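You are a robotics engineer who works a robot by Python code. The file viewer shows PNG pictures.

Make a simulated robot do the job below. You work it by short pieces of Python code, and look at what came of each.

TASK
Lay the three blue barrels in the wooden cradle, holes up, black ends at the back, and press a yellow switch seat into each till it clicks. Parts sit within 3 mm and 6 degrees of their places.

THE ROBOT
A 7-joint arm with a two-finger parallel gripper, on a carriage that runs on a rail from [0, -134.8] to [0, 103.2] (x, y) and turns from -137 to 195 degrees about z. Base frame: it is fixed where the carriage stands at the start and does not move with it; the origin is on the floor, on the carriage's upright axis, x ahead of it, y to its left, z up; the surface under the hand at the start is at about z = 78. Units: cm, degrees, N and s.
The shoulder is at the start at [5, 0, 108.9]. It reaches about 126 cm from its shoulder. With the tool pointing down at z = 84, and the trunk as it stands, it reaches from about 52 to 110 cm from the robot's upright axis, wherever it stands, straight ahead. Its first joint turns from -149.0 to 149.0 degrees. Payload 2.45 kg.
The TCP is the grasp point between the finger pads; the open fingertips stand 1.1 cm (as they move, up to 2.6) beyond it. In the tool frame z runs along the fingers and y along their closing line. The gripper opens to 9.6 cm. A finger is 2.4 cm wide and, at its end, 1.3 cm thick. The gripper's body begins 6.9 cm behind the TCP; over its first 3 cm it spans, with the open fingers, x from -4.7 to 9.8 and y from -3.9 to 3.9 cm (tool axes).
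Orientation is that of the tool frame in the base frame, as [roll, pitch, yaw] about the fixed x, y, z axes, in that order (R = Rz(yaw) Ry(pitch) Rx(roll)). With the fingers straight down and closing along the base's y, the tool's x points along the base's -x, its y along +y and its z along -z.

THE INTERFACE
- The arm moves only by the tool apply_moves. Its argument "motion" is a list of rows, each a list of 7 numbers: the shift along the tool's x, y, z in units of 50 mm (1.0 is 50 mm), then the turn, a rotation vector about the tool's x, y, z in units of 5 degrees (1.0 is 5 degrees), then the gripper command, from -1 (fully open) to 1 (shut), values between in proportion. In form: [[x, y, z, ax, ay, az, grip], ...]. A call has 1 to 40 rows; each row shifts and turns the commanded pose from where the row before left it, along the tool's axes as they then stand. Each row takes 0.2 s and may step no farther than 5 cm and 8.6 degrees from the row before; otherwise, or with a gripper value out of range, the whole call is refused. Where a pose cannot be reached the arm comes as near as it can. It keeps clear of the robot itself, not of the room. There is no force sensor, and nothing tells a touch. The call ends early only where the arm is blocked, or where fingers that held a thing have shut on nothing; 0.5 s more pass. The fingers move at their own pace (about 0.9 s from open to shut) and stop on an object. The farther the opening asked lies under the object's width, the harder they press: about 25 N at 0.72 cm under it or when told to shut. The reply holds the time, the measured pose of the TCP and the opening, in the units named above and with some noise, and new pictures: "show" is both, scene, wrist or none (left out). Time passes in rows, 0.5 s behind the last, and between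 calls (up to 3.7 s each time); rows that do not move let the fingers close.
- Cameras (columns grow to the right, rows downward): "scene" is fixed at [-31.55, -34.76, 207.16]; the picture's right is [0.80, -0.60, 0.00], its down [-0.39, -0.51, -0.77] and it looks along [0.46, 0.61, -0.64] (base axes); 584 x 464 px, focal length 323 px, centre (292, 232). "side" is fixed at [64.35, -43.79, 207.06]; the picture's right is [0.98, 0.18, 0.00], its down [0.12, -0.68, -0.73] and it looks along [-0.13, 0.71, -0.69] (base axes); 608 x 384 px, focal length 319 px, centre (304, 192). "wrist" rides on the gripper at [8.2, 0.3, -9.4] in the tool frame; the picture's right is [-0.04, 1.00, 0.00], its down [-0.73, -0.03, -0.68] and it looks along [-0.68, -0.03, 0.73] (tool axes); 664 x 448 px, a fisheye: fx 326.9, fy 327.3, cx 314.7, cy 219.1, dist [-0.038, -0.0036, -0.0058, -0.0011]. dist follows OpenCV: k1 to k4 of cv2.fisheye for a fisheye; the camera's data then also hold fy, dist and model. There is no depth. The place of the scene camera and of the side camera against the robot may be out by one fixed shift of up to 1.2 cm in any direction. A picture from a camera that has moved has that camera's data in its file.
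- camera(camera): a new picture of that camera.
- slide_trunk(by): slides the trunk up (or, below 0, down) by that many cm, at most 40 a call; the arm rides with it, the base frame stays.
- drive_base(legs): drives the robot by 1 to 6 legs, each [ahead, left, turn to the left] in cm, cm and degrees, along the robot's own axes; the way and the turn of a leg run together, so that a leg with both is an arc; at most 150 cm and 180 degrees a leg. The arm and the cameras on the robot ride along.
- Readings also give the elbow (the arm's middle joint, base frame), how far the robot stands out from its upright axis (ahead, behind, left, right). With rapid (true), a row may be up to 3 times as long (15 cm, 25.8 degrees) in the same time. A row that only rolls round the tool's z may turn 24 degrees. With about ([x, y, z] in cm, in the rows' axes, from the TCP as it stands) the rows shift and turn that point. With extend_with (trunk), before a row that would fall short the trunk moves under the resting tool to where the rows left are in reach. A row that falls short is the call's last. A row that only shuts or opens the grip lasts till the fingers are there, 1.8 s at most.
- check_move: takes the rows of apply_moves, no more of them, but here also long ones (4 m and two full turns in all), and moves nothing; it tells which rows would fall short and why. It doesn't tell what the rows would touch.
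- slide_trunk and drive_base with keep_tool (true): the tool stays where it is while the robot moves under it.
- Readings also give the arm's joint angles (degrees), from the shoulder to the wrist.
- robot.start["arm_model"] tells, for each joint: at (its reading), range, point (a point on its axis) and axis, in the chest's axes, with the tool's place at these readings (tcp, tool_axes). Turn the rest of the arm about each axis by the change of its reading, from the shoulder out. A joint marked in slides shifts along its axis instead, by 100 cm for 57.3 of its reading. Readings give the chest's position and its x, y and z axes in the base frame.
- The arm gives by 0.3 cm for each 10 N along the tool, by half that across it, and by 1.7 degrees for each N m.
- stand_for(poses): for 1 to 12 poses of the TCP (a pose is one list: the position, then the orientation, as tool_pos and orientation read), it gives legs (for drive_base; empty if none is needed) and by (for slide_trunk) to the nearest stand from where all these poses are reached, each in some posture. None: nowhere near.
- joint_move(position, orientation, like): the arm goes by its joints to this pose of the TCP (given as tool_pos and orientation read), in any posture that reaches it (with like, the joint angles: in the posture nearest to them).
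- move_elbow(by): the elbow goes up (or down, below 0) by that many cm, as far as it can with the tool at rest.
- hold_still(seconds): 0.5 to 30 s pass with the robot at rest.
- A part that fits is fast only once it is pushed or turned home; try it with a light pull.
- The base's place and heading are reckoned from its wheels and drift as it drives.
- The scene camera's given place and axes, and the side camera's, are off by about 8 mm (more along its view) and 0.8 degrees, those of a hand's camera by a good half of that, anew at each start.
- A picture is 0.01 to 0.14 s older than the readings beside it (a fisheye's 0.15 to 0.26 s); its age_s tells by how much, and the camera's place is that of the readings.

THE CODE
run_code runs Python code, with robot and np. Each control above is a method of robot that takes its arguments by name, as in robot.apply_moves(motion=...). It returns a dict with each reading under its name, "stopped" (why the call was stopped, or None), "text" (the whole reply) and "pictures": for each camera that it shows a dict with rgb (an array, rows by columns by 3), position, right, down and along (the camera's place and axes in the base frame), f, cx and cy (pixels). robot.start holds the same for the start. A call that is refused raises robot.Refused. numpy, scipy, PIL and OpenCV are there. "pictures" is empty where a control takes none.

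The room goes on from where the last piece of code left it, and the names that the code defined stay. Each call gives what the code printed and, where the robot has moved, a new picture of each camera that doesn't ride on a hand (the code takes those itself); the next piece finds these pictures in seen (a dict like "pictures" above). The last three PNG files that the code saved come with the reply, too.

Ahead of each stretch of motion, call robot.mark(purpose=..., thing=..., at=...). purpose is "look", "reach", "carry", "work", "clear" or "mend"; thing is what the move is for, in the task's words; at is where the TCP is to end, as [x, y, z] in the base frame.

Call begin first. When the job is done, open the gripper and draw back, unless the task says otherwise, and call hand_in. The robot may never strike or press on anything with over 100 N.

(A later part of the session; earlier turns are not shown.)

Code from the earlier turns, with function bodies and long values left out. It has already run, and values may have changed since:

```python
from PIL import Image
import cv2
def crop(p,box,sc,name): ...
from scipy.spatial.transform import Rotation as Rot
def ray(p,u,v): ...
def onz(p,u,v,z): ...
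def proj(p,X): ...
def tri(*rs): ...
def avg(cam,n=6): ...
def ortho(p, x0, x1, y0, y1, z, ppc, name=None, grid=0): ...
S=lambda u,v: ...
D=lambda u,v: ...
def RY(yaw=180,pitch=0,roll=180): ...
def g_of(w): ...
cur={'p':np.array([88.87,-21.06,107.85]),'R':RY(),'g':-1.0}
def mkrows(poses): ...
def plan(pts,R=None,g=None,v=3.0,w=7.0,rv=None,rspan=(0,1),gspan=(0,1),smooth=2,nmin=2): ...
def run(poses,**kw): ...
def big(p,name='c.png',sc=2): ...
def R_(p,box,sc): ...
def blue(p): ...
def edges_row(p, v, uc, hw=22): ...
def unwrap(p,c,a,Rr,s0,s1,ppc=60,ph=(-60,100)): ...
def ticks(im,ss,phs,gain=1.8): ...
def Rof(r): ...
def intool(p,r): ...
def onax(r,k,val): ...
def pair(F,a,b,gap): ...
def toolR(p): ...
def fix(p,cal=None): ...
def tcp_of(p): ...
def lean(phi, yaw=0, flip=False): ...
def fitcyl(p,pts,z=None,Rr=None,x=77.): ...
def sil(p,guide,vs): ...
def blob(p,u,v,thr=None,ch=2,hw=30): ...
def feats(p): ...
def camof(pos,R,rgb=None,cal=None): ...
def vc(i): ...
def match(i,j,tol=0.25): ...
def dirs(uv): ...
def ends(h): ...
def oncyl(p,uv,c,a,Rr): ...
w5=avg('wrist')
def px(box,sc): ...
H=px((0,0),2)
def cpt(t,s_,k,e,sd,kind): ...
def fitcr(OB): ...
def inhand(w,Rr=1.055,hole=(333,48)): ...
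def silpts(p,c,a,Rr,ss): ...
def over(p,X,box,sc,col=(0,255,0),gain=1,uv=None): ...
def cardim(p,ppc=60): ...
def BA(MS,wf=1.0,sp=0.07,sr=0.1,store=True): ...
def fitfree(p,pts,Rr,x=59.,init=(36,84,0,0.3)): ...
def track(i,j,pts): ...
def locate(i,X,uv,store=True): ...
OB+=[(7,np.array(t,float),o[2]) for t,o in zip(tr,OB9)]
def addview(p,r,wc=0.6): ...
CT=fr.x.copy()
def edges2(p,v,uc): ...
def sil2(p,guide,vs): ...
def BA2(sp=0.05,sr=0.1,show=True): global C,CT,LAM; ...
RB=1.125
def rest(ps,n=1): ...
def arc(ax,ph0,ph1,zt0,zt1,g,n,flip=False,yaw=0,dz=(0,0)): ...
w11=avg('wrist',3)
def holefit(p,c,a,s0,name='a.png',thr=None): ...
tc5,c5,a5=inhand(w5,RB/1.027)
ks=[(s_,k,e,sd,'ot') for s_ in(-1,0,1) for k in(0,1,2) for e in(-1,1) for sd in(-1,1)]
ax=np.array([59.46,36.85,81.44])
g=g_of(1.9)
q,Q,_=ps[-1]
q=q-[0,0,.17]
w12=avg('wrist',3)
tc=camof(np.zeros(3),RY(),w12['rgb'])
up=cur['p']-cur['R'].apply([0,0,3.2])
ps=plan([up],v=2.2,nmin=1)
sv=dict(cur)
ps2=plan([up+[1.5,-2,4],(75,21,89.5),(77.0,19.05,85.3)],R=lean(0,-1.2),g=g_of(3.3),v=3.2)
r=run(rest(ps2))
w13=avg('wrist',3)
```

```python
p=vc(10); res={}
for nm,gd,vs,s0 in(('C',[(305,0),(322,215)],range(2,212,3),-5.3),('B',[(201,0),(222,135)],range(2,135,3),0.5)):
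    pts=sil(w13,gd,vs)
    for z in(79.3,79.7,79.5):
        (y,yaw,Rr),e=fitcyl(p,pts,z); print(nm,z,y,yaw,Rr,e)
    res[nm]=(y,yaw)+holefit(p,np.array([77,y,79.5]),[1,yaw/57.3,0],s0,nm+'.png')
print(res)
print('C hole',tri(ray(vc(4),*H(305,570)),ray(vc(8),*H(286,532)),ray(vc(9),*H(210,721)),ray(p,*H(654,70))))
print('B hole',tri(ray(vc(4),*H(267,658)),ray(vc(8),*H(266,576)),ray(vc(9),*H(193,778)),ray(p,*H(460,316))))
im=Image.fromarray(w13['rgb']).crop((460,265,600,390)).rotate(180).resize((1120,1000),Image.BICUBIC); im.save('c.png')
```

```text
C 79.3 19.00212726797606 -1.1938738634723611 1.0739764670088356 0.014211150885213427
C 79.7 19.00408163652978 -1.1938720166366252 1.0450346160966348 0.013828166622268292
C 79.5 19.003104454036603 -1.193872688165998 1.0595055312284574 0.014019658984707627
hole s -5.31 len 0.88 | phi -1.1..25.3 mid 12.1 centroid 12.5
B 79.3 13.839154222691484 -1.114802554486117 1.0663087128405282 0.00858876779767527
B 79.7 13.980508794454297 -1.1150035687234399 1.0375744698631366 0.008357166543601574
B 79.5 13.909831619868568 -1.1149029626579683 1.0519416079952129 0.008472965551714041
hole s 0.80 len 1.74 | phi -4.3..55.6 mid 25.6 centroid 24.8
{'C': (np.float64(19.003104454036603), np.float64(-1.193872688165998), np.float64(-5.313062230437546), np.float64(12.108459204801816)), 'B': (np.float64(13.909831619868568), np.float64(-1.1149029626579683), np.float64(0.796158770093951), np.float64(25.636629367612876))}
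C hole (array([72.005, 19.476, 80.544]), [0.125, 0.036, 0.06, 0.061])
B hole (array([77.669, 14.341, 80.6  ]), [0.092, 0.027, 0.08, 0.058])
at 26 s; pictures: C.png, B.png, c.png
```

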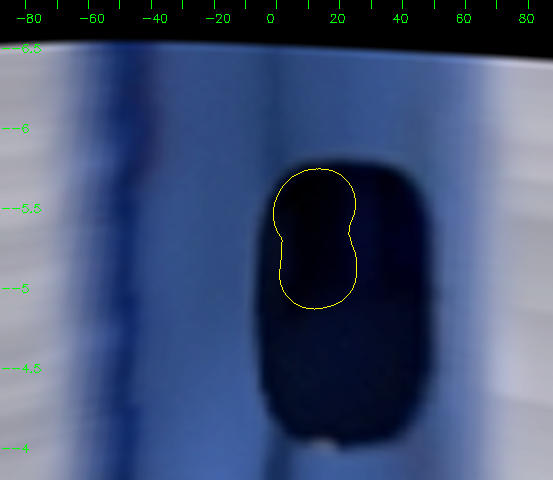

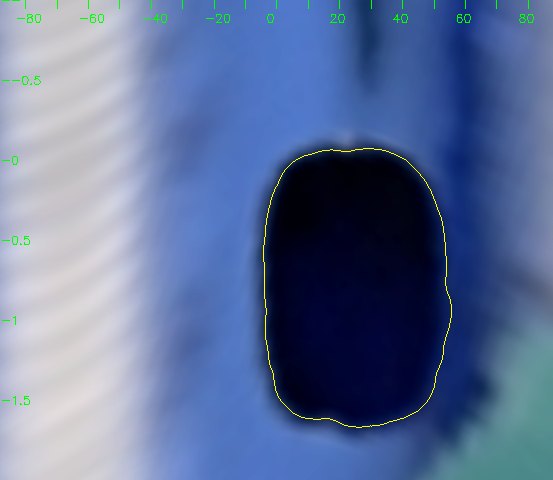

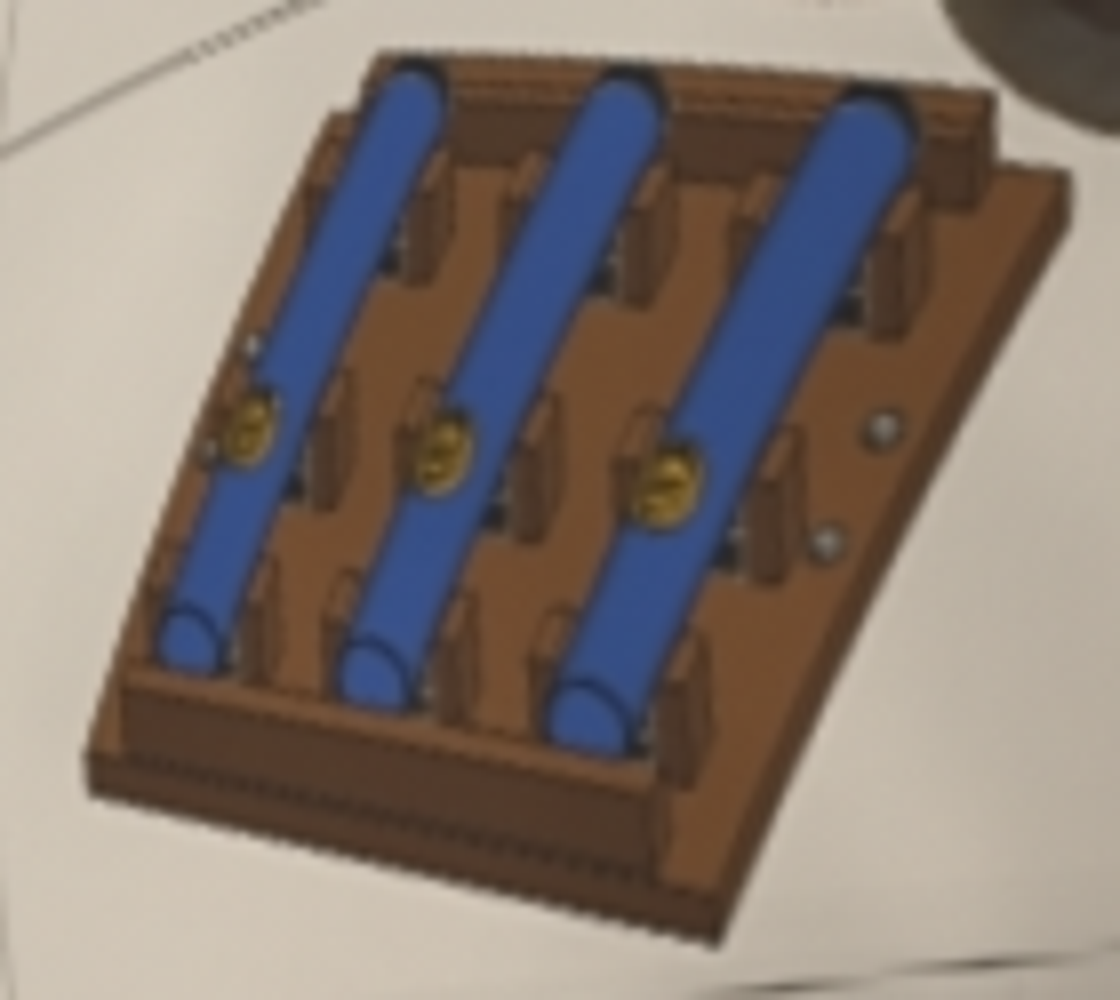

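```python
Rg=lean(0,-1.2); tg=np.array([77.35,19.0,81.27]); GB=g_of(1.85)
robot.mark(purpose='reach',thing='blue barrel',at=list(map(float,tg)))
ps=rest(plan([tg],R=Rg,g=g_of(3.0),v=1.8))+[(tg,Rg,GB)]
r=run(ps); w14=avg('wrist',2)
tc=camof(np.zeros(3),RY(),w14['rgb']); s0,ph=holefit(tc,c5-[0,0,.1],a5,-5.25,None,thr=90)
if 2.1<r['finger_gap']<2.35 and 17<ph<27:
    Rp=lean(-ph,0.1); axp=np.array([54.22-s0,36.82-5.99,81.46]); tgp=axp-Rp.apply([0,0,1.73])
    robot.mark(purpose='carry',thing='blue barrel',at=list(map(float,tgp)))
    r=run(rest(plan([tg+[0,0,7],tgp+[0,0,6],tgp+[0,0,1.7]],R=Rp,v=3,rspan=(.2,.85))))
    w15=avg('wrist',3); big(w15); i=addview(w15,r)
    tc,c,a=inhand(w15,RB/1.027); holefit(tc,c,a,-5.25,thr=90)
    Image.fromarray(over(tc,silpts(tc,c,a,RB,np.arange(-8,6,.2)),(260,0,380,300),3.5,gain=1.5)).save('b.png')
else: big(w14)
```

```text
cmd [77.35 19.   81.27] [180.    0.  178.8] | got [77.26, 18.85, 81.35] [-180.0, 0.1, 179.0] gap 2.25 stopped None J [-14.6, 85.5, 7.2, 9.3, 0.0, -85.3, 15.6] t 27.8
hole s -5.40 len 1.84 | phi -10.0..48.9 mid 19.4 centroid 19.3
cmd [59.623 30.255 84.791] [ 160.57    0.   -179.9 ] | got [59.69, 30.02, 84.87] [160.6, 0.1, 179.9] gap 2.25 stopped None J [-22.8, 86.5, 2.8, 4.8, 18.1, -79.2, 20.6] t 30.7
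view 11 meas-cmd [-0.002 -0.134  0.055]
axis [ 0.     0.089 -2.716] yaw,pitch [-0.044 -8.938] 0.8741363187036486
hole s -5.57 len 1.95 | phi -13.5..45.1 mid 15.8 centroid 15.5
at 31 s; pictures: scene, side, c.png, a.png, b.png
```

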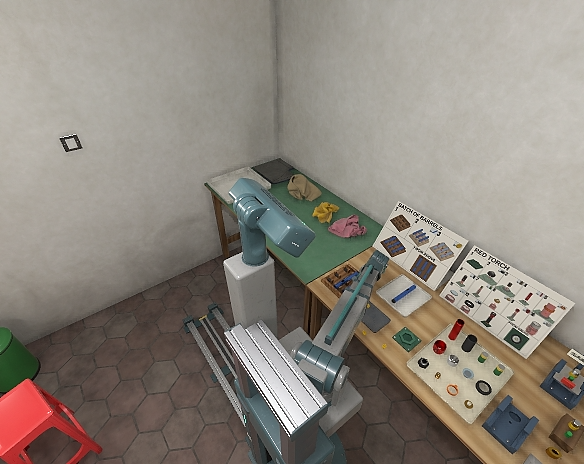

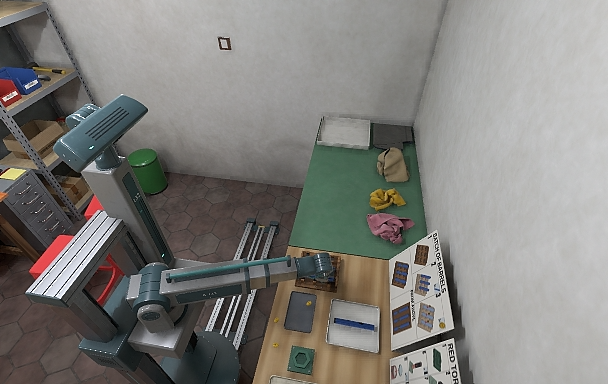

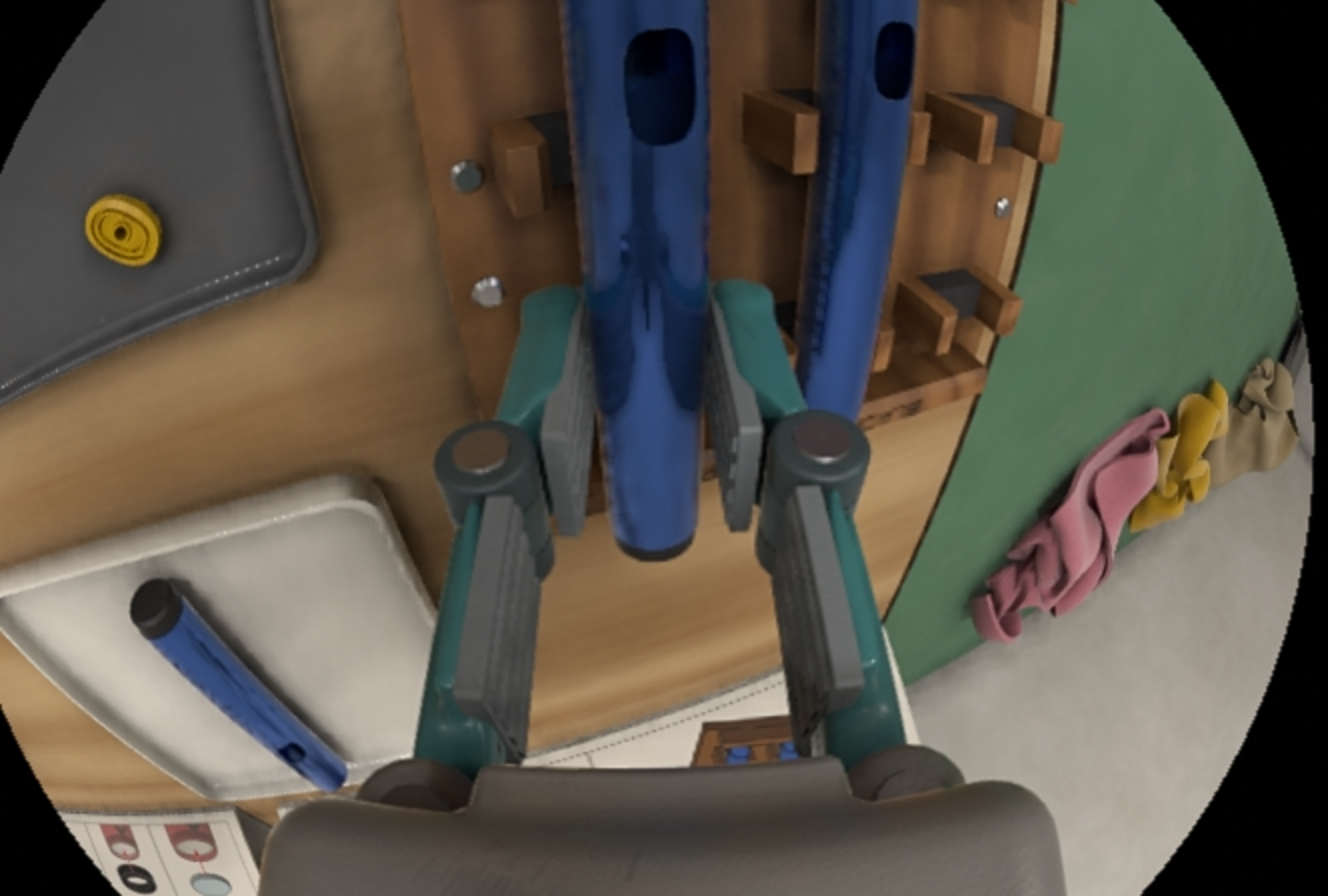

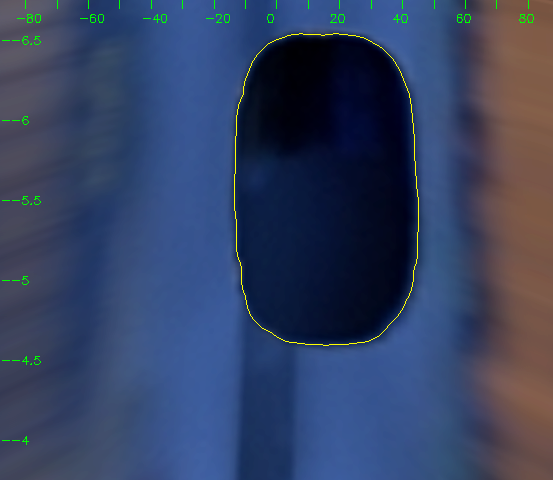

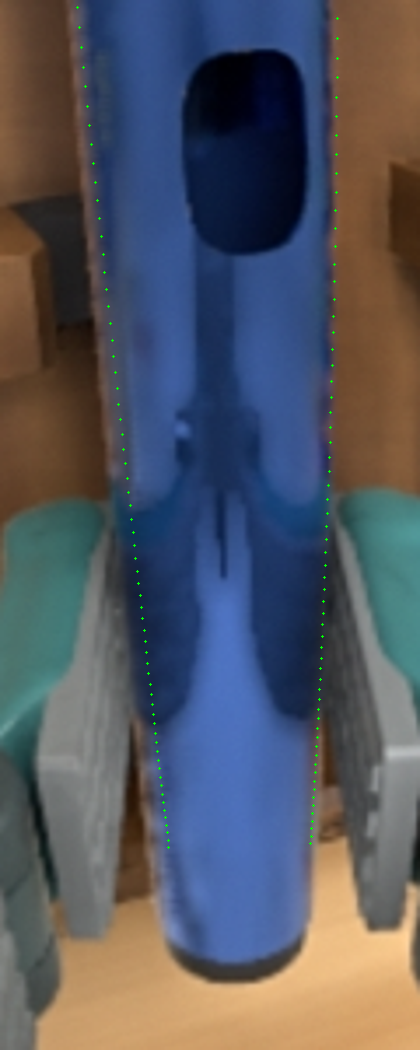

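```python
cc=c5-[0,0,.03]; holefit(tc,cc,a5,-5.4,None,thr=90)
Image.fromarray(over(tc,silpts(tc,cc,a5,RB,np.arange(-8,6,.2)),(260,0,380,150),6,gain=1.5)).save('b.png')
O=[(H(506,151),(-1,1,-1,-1,'ot')),(H(516,218),(-1,1,1,-1,'ot')),(H(797,113),(0,1,-1,-1,'ot')),(H(791,173),(0,1,1,-1,'ot')),(H(743,92),(0,1,-1,-1,'ob')),(H(930,113),(0,1,-1,1,'ot')),(H(924,165),(0,1,1,1,'ot')),(H(984,114),(1,1,-1,-1,'ot')),(H(976,163),(1,1,1,-1,'ot')),(H(1063,123),(1,1,-1,1,'ot')),(H(1056,164),(1,1,1,1,'ot')),(H(1021,299),(1,2,-1,1,'ot')),(H(936,353),(1,2,1,-1,'ot')),(H(888,368),(0,2,1,1,'ot'))]
locate(11,np.array([cpt(CT,*o[1]) for o in O]),np.array([o[0] for o in O])); OB+=[(11,)+o for o in O]
O=[(H(283,184),(-1,1,-1,-1,'ot')),(H(298,237),(-1,1,1,-1,'ot')),(H(439,235),(-1,1,1,1,'ot')),(H(527,170),(0,1,-1,-1,'ot')),(H(535,241),(0,1,1,-1,'ot')),(H(759,181),(0,1,-1,1,'ot')),(H(756,260),(0,1,1,1,'ot')),(H(889,203),(1,1,-1,-1,'ot')),(H(879,280),(1,1,1,-1,'ot')),(H(1107,253),(1,1,-1,1,'ot')),(H(358,406),(-1,2,-1,-1,'ot')),(H(983,560),(1,2,1,1,'ot')),(H(1148,30),(1,0,1,1,'ot'))]
OB+=[(8,)+o for o in O]; BA2()
crop(w15,(35,88,90,143),16,'c.png')
```

```text
hole s -5.42 len 1.82 | phi -9.7..48.6 mid 19.4 centroid 19.2
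located [59.629 30.278 84.808] minus cmd [0.007 0.024 0.017] [160.509   0.071 179.738] px 0.30255952871076636
cal [-0.834 -0.266  0.665  0.283 -0.028  0.504  1.137  2.257] Z0,lam [0.757 0.174] sd [0.036 0.022 0.089 0.056 0.078 0.069] [0.097 0.031] 622.8756284149623
{'x': 62.72, 'y': 36.82, 'yaw': -0.02, 'pitch': 6.0, 'x0': -11.8, 'x1': -6.39, 'hw': 0.69, 'yo': 1.96, 'yi': 1.19, 'zp': 79.26, 'zpad': 80.23, 'ztop': 81.56, 'xw': 2.65, 'zw': 80.86, 'yw': 7.96, 'xe': 3.73, 'ye': 9.42}
[[ 0.011 -0.064 -0.081 -0.07  -0.028 -0.016]
 [-0.103  0.129 -0.042 -0.152  0.137 -0.049]
 [-0.124 -0.052  0.019  0.169 -0.064  0.003]
 [ 0.132  0.086  0.118 -0.071 -0.025 -0.001]
 [-0.092  0.14   0.021 -0.03  -0.05   0.108]
 [-0.019 -0.149  0.137 -0.097 -0.032  0.015]
 [ 0.001  0.007  0.064  0.101  0.016 -0.019]
 [ 0.023 -0.015 -0.085  0.064  0.043  0.026]
 [-0.011 -0.008 -0.061  0.028 -0.     0.021]
 [ 0.     0.     0.     0.     0.     0.   ]
 [-0.    -0.     0.     0.     0.    -0.   ]
 [ 0.01   0.038  0.012  0.061 -0.014 -0.098]]
at 31 s; pictures: b.png, c.png
```

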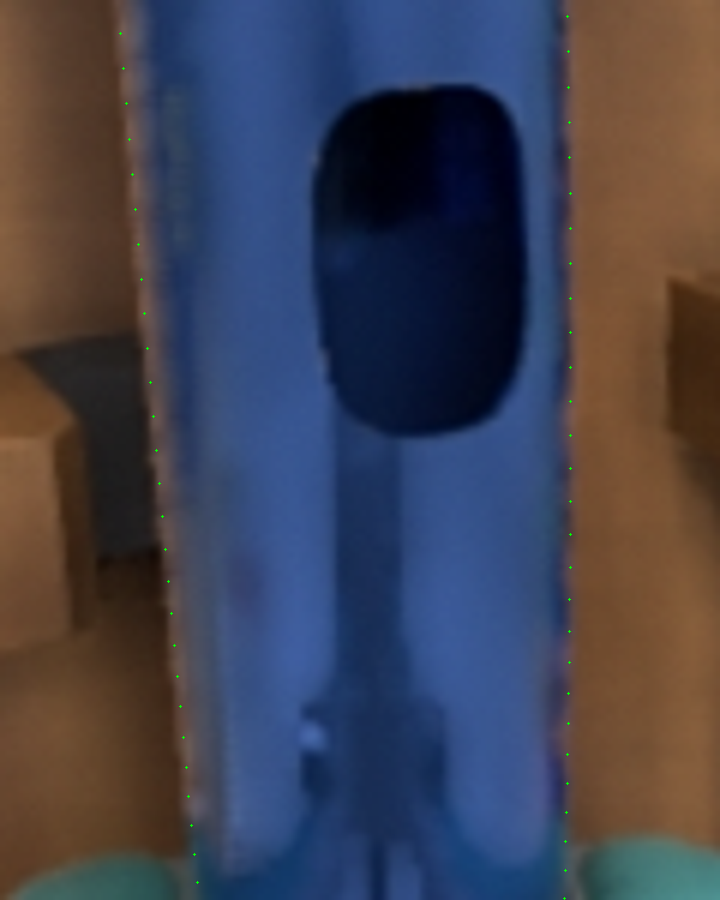

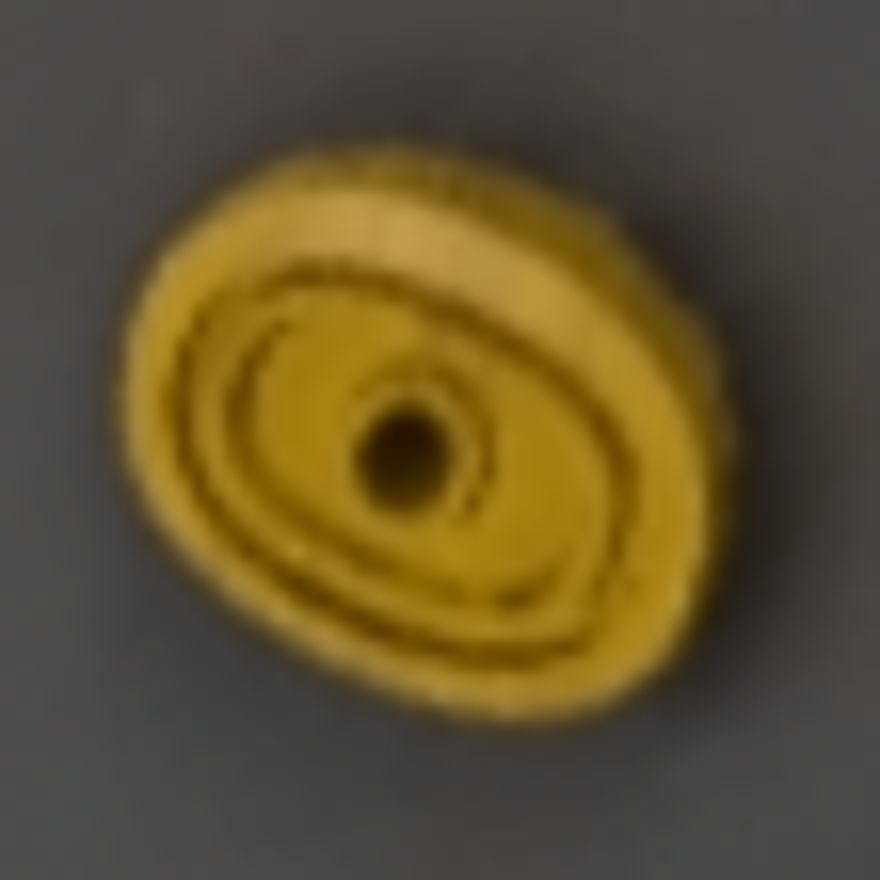

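```python
tgp=tgp+[0,-0.02,-0.04]; Rp=lean(-19.4,0.25)
ps=rest(plan([tgp],R=Rp,v=0.9))+[(tgp,Rp,g_of(3.0))]
r=run(ps); w16=avg('wrist',3); big(w16); i=addview(w16,r)
tc5,c5,a5=inhand(w5,RB/1.027); tc=camof(np.zeros(3),RY(),w16['rgb']); cc=c5-[0,0,.05]; holefit(tc,cc,a5,-5.4,thr=90)
Image.fromarray(over(tc,silpts(tc,cc,a5,RB,np.arange(-8,6,.2)),(260,0,380,150),6,gain=1.5)).save('b.png')
```

```text
cmd [59.623 30.235 83.051] [ 160.6     0.   -179.75] | got [59.58, 30.16, 83.1] [160.6, 0.0, -179.5] gap 2.93 stopped None J [-22.8, 84.8, 2.9, 4.8, 18.3, -77.8, 19.6] t 32.0
view 12 meas-cmd [-0.001  0.018  0.038]
axis [ 0.     0.012 -1.696] yaw,pitch [-0.165 -0.46 ] 0.00867009811767106
hole s -5.45 len 1.81 | phi -9.1..48.2 mid 19.6 centroid 19.7
at 32 s; pictures: scene, side, c.png, a.png, b.png
```

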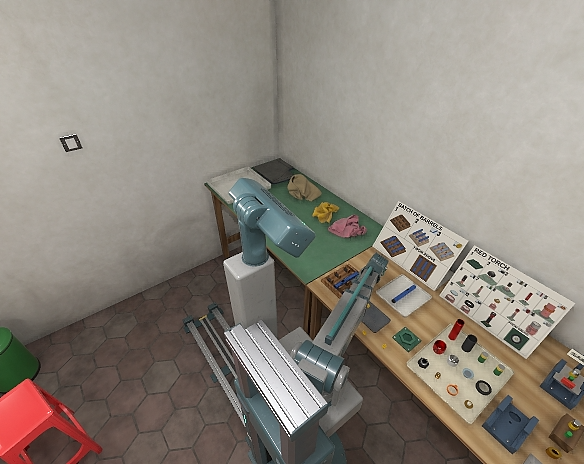

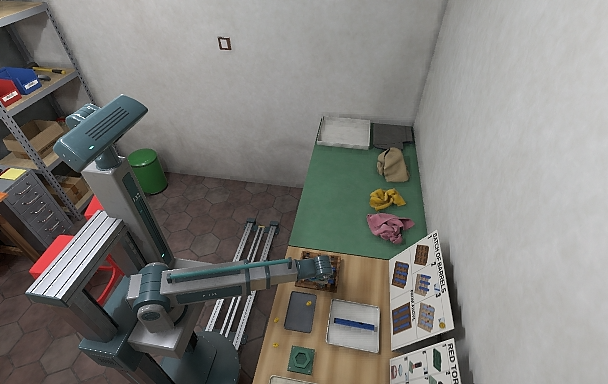

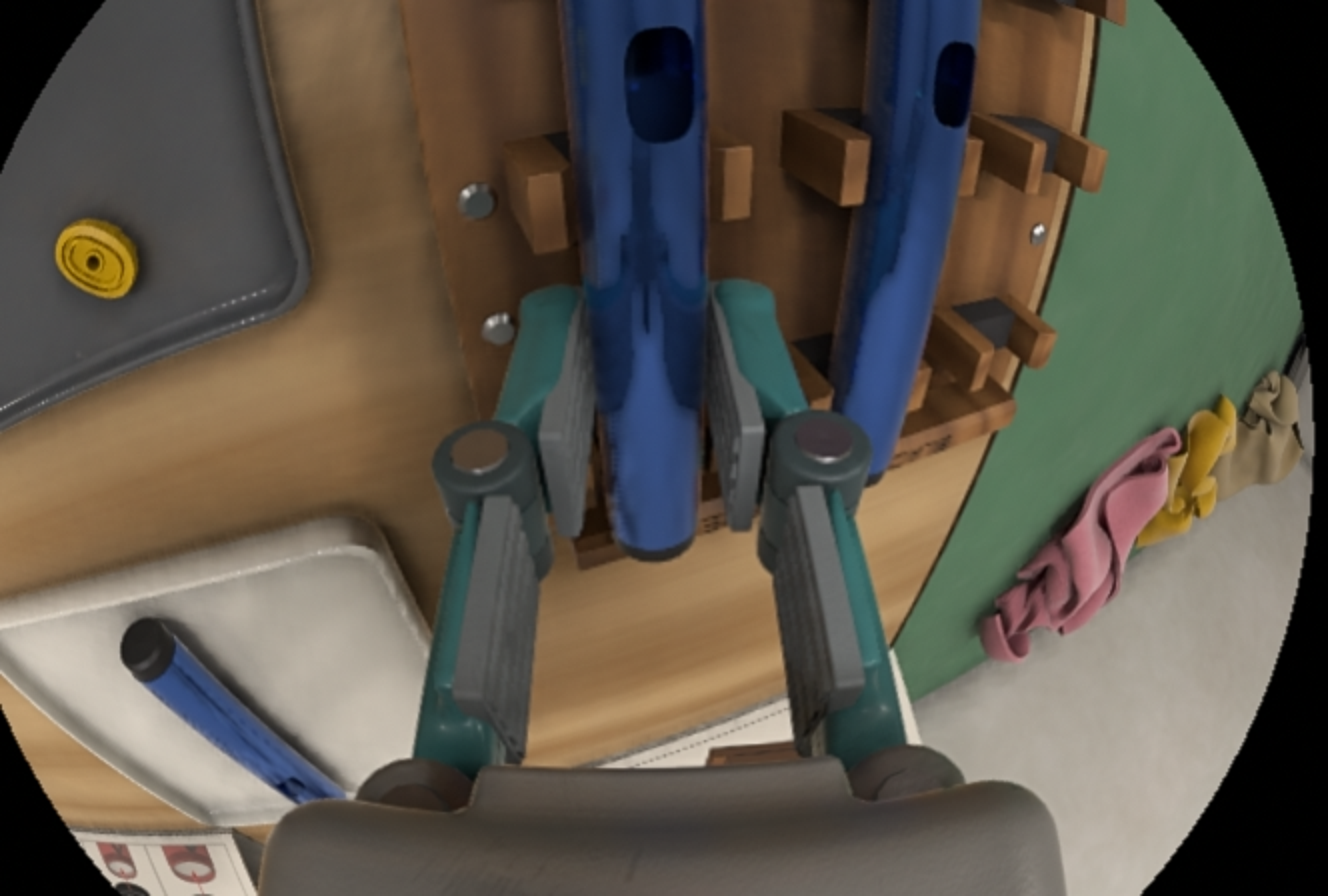

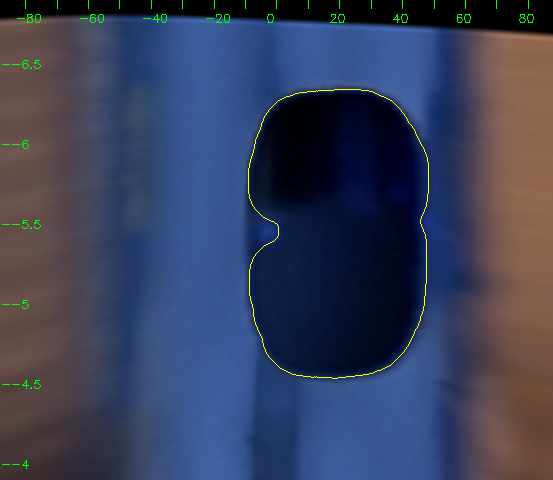

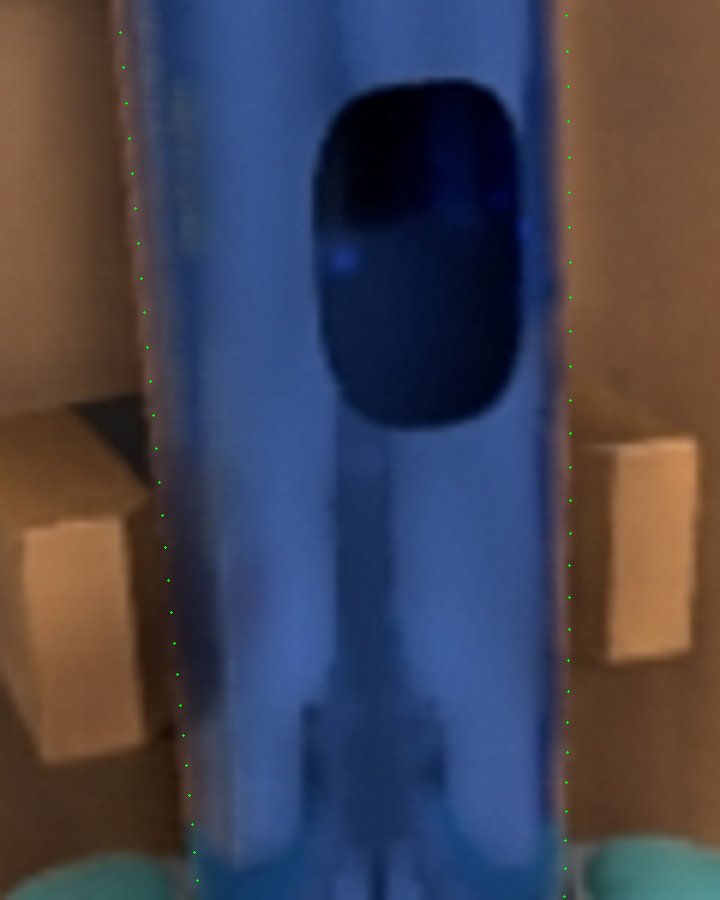

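```python
print('screw',tri(ray(vc(8),*H(1044,374)),ray(vc(4),*H(819,178)),ray(vc(7),*H(1007,331))))
up=cur['p']-cur['R'].apply([0,0,3.2])
robot.mark(purpose='clear',thing='blue barrel',at=list(map(float,up)))
run(plan([up],v=2.2,nmin=1))
Rg=lean(4,-1.1); axB=np.array([72.45,14.0,79.52]); tg=axB-Rg.apply([0,0,1.8]); pre=tg-Rg.apply([0,0,3.2])
robot.mark(purpose='reach',thing='blue barrel',at=list(map(float,tg)))
r=run(rest(plan([up+[1,-2,2.5],pre+[-1,1.2,3.5],pre],R=Rg,g=g_of(3.2),v=3.2)))
w17=avg('wrist',3); big(w17); i=addview(w17,r); p=vc(i)
pts=sil(w17,[(305,0),(322,215)],list(range(35,180,3)))
(y,yaw,Rr),e=fitcyl(p,pts,79.52,x=72.45); print(y,yaw,Rr,e)
holefit(p,np.array([72.45,y,79.52]),[1,yaw/57.3,0],5.3,thr=90)
```

```text
screw (array([59.666, 45.368, 79.298]), [0.044, 0.06, 0.018])
cmd [59.627 29.172 86.07 ] [ 160.6     0.   -179.75] | got [59.65, 29.11, 86.08] [160.6, 0.1, -179.5] gap 2.93 stopped None J [-21.8, 87.7, 2.7, 4.6, 18.2, -80.8, 19.6] t 33.1
cmd [72.457 14.349 84.508] [-176.     0.   178.9] | got [72.37, 14.29, 84.5] [-176.0, -0.1, 179.1] gap 2.93 stopped None J [-13.2, 87.7, 5.8, 7.6, -3.8, -88.8, 14.2] t 35.2
view 13 meas-cmd [-0.108  0.029  0.01 ]
13.92845823099736 -1.0622424366337497 1.04069844060479 0.15917815571423266
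hole s 4.92 len 1.69 | phi -5.6..49.2 mid 21.8 centroid 21.2
at 35 s; pictures: scene, side, c.png, a.png
```

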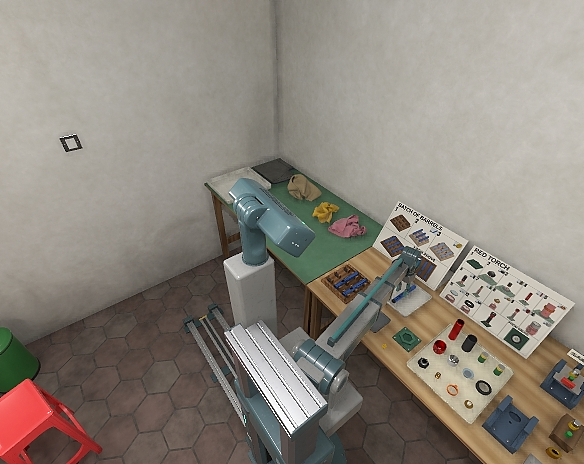

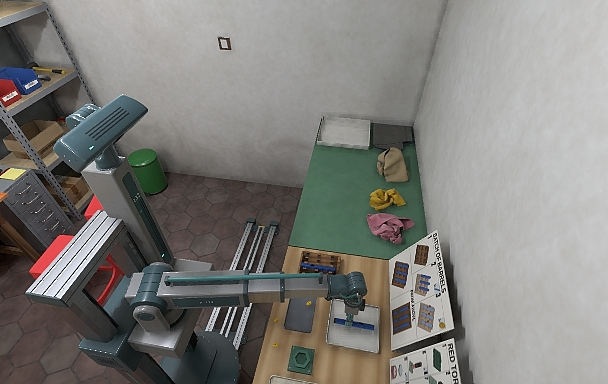

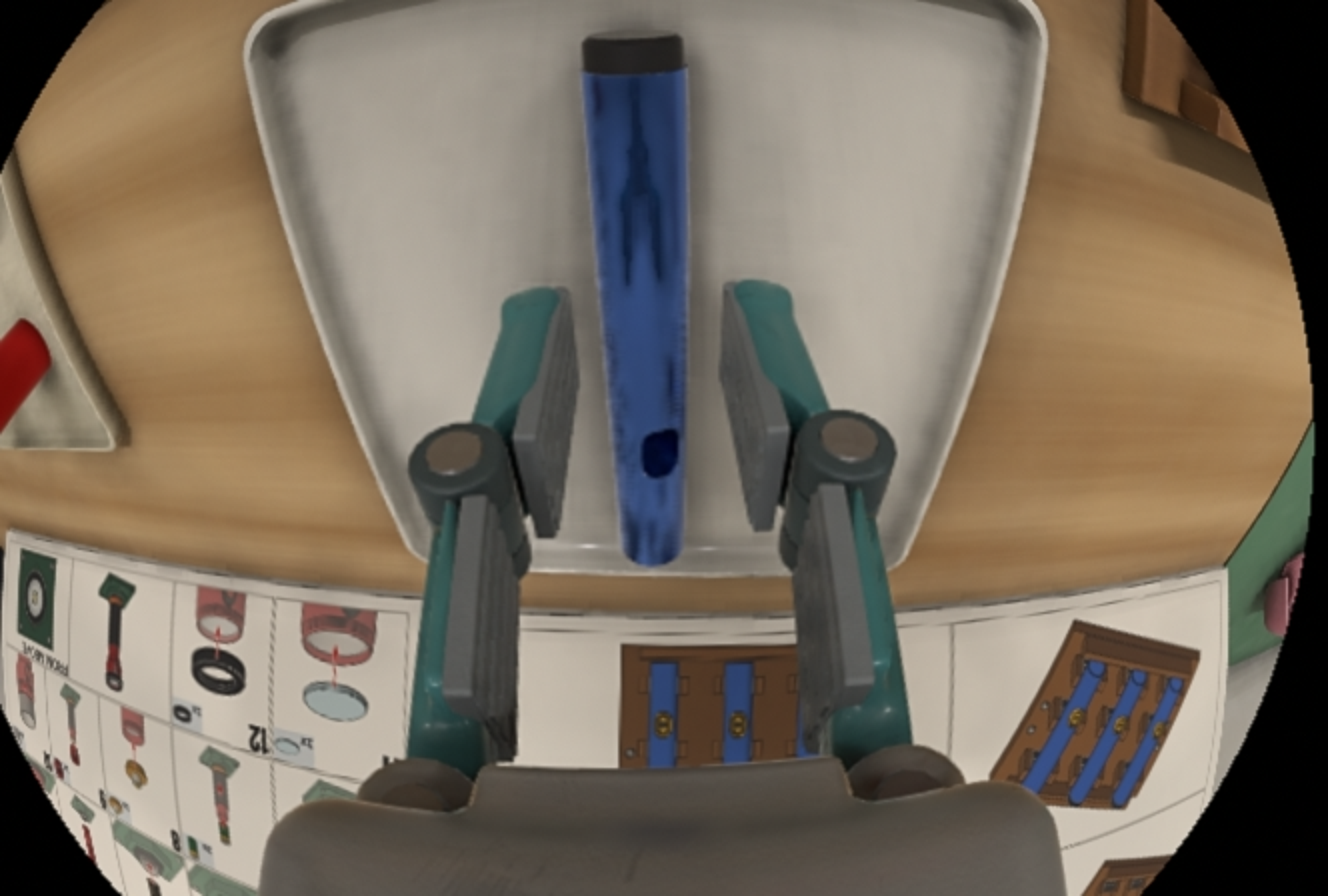

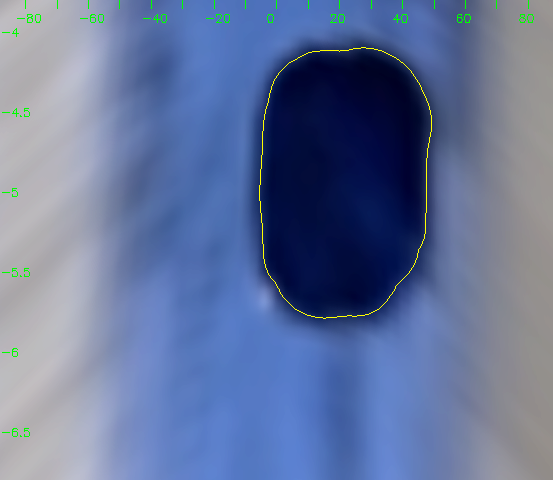

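```python
print('black end',onax(ray(p,*H(634,40)),2,80.6),onax(ray(p,*H(635,74)),2,80.63))
axB=np.array([72.35,13.96,79.52]); tg=axB-Rg.apply([0,0,1.8])
r=run(rest(rest(plan([tg],R=Rg,v=1.6))+[(tg,Rg,GB)]))
w18=avg('wrist',3); big(w18); i=addview(w18,r)
tc=camof(np.zeros(3),RY(),w18['rgb']); cc=c5-[0,0,.1]; holefit(tc,cc,a5,5.2,thr=90)
print('black end',onax(ray(tc,*H(634,40)),2,-0.7))
Image.fromarray(np.hstack([over(tc,silpts(tc,cc,a5,RB,np.arange(-5.6,10.4,.3)),b,6,gain=1.3) for b in((270,0,370,160),(280,190,380,350))])).save('b.png')
```

```text
black end [66.675 14.158 80.6  ] [67.377 14.134 80.63 ]
cmd [72.352 14.086 81.316] [-176.     0.   178.9] | got [72.46, 14.03, 81.36] [-176.0, -0.1, 179.0] gap 2.24 stopped None J [-12.9, 85.1, 5.8, 7.6, -3.9, -86.2, 14.2] t 37.4
view 14 meas-cmd [ 0.063 -0.019  0.049]
hole s 4.80 len 0.86 | phi -1.1..42.2 mid 20.5 centroid 22.7
black end [-6.141  0.    -0.7  ]
at 37 s; pictures: scene, side, c.png, a.png, b.png
```

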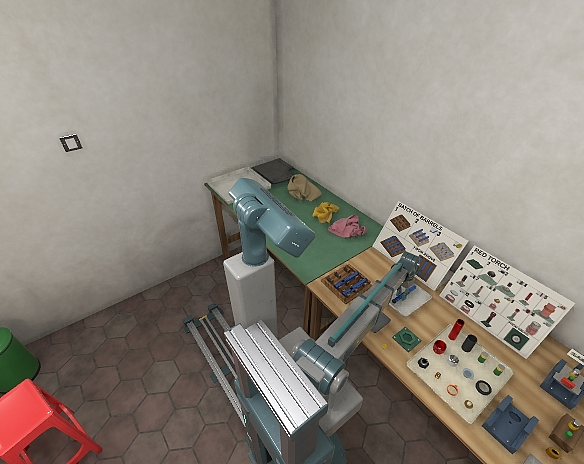

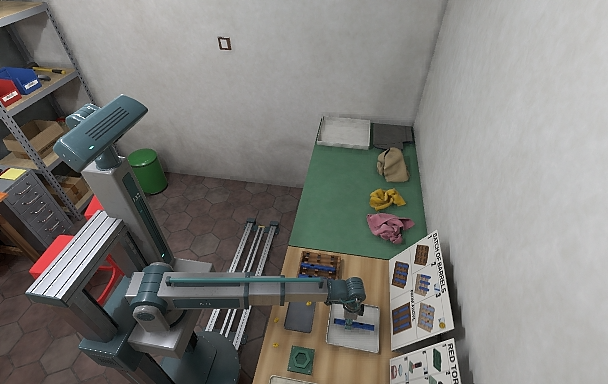

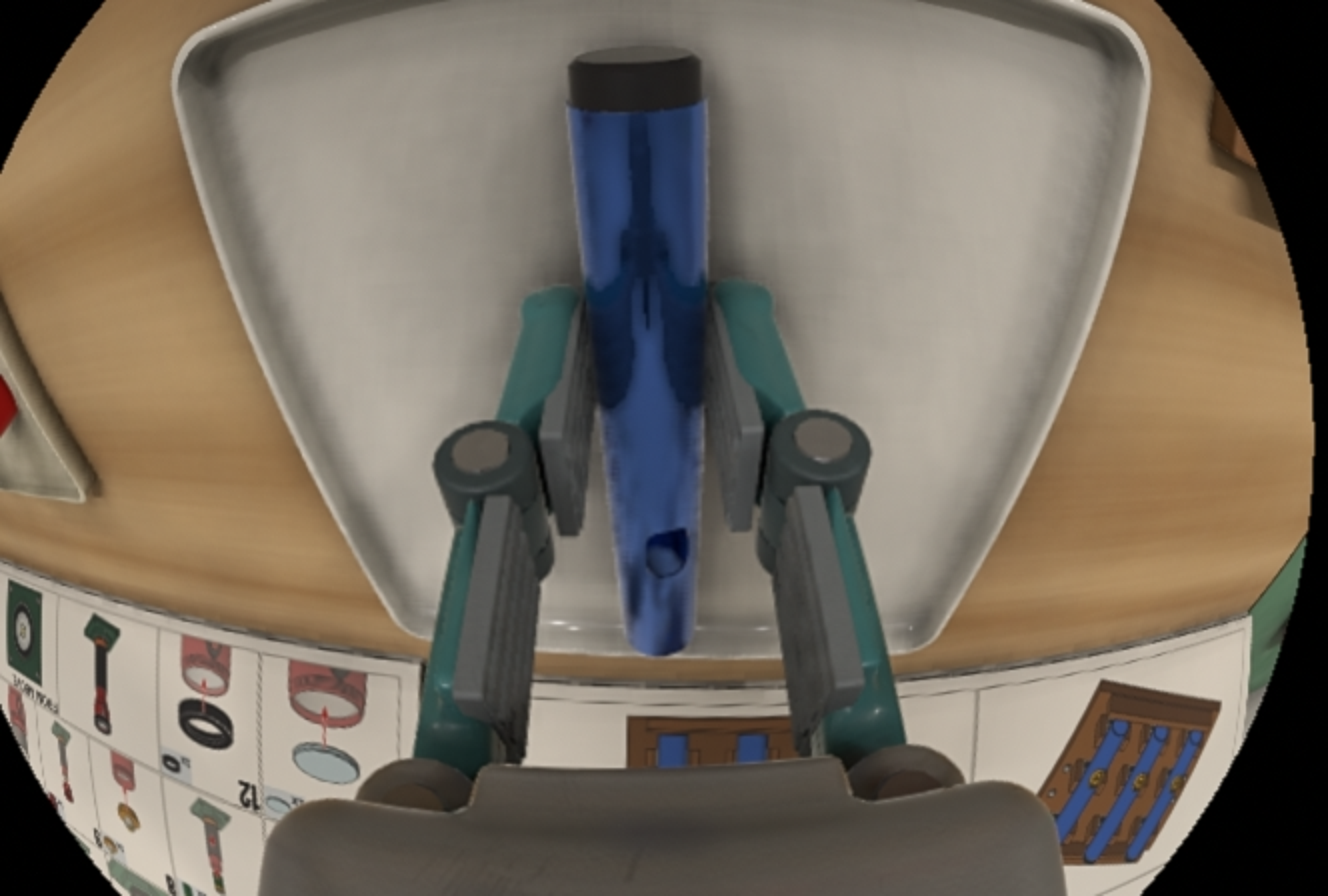

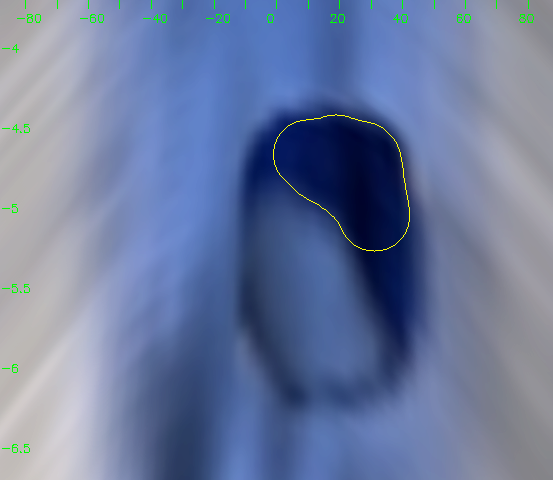

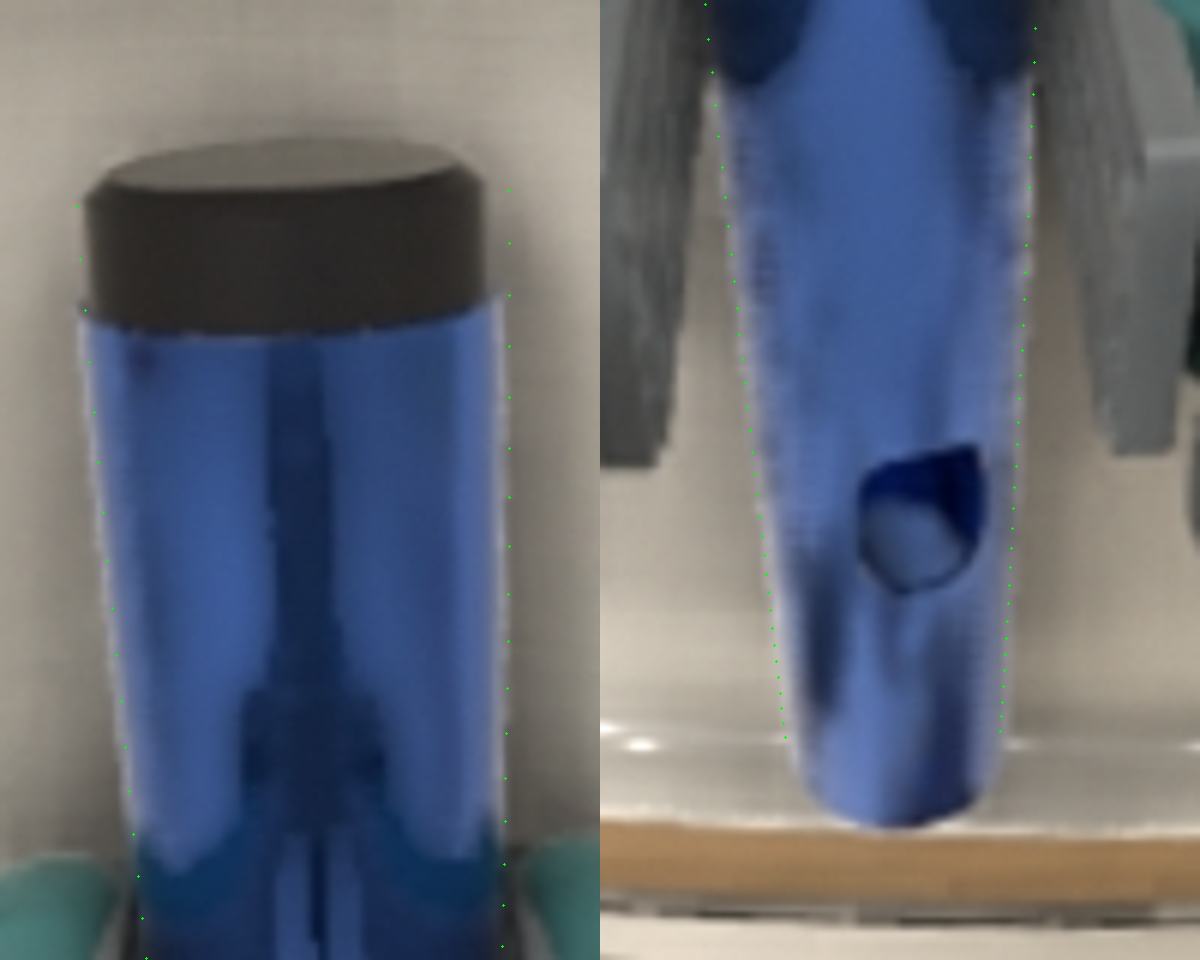

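```python
se=onax(ray(tc,*H(634,63.5)),2,-0.85)[0]; print(se)
Rp=lean(17.2,0.15,True); axp=np.array([65.1+se,42.82,81.42]); tgp=axp-Rp.apply([0,0,1.8])
ps=plan([tg+[0,0,8.5],tgp+[0,0,6.5],tgp+[0,0,1.7]],v=1.8); n=len(ps); print(n)
k0,k1=2,n-2; out=[]
for k,(q,_,g) in enumerate(ps):
    s_=np.clip((k+1-k0)/(k1-k0),0,1)
    out.append((q,Rot.from_euler('x',-(4+13.2*s_),degrees=True)*RY(178.9+181.25*s_),g))
out[-2]=(out[-2][0],Rp,g);out[-1]=(out[-1][0],Rp,g); rows=mkrows(out); print(max(np.linalg.norm(q[3:6]) for q in rows)*5)
ck=robot.check_move(motion=rows)['text']; print(ck)
if 'every row' in ck:
    robot.mark(purpose='carry',thing='blue barrel',at=list(map(float,tgp)))
    r=run(rest(out)); w19=avg('wrist',3); big(w19); i=addview(w19,r)
    Image.fromarray(over(vc(i),[cpt(CT,*k) for k in ks],(160,0,640,310),3,gain=1.3)).save('a.png')
```

```text
-5.752530998185438
25
8.653767596945194
every row is in reach
Traceback (most recent call last):
  File "code45", line 13, in <module>
    r=run(rest(out)); w19=avg('wrist',3); big(w19); i=addview(w19,r)
  File "code3", line 29, in run
    r=robot.apply_moves(motion=mkrows(poses),**kw)
Refused: row 3 steps farther than a row can; nothing moved
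at 37 s; pictures: scene, side
```

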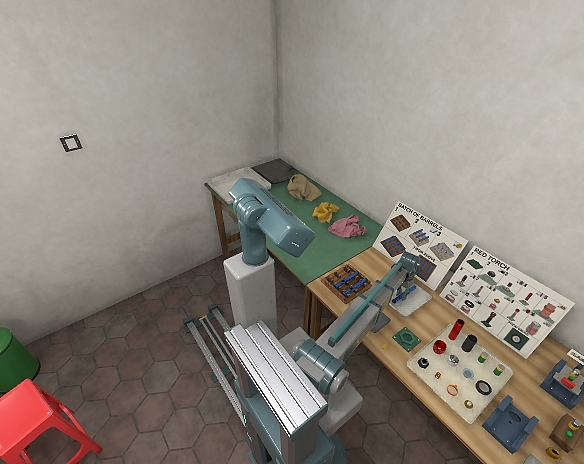

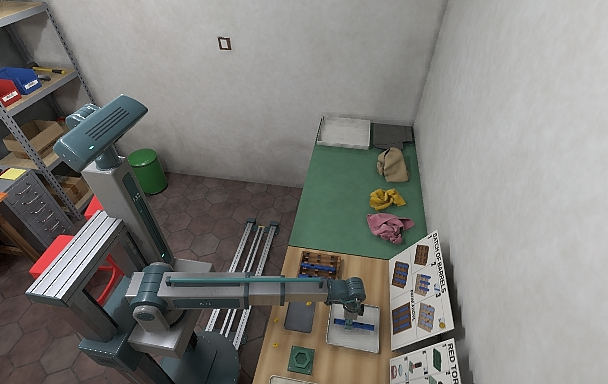

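```python
ps=plan([tg+[0,0,8.5],tgp+[0,0,6.5],tgp+[0,0,1.7]],v=1.7); n=len(ps); k0,k1=2,n-2; out=[]
for k,(q,_,g) in enumerate(ps):
    s_=np.clip((k+1-k0)/(k1-k0),0,1)
    out.append((q,Rot.from_euler('x',-(4+13.2*s_),degrees=True)*RY(178.9+181.25*s_),g))
out[-2]=(out[-2][0],Rp,g);out[-1]=(out[-1][0],Rp,g); rows=mkrows(out); mx=max(np.linalg.norm(q[3:6]) for q in rows)*5
low=np.array([min((q+Q.apply([e,0,1.8]))[2] for e in(-10.5,5.8))-RB for q,Q,_ in out]); print(n,mx,low.round(1))
if mx<8.55 and low[3:-2].min()>82.6:
    robot.mark(purpose='carry',thing='blue barrel',at=list(map(float,tgp)))
    r=run(rest(out)); w19=avg('wrist',3); big(w19); i=addview(w19,r)
    Image.fromarray(over(vc(i),[cpt(CT,*k) for k in ks],(160,0,640,310),3,gain=1.3)).save('a.png')
```

```text
26 8.260418187891304 [79.2 80.9 82.5 84.  85.2 85.9 86.1 85.8 85.6 85.4 85.2 85.  84.9 84.8 84.8 84.8 84.8 84.9 85.1 85.4 85.6 86.  85.6 84.5 82.8 82. ]
cmd [59.346 43.352 84.84 ] [162.8    0.     0.15] | got [59.28, 43.32, 84.87] [162.8, 0.0, 0.0] gap 2.24 stopped None J [-42.5, 87.3, 7.2, 8.7, -12.9, -99.0, -138.2] t 43.1
view 15 meas-cmd [-0.06   0.014  0.019]
at 43 s; pictures: scene, side, c.png, a.png
```

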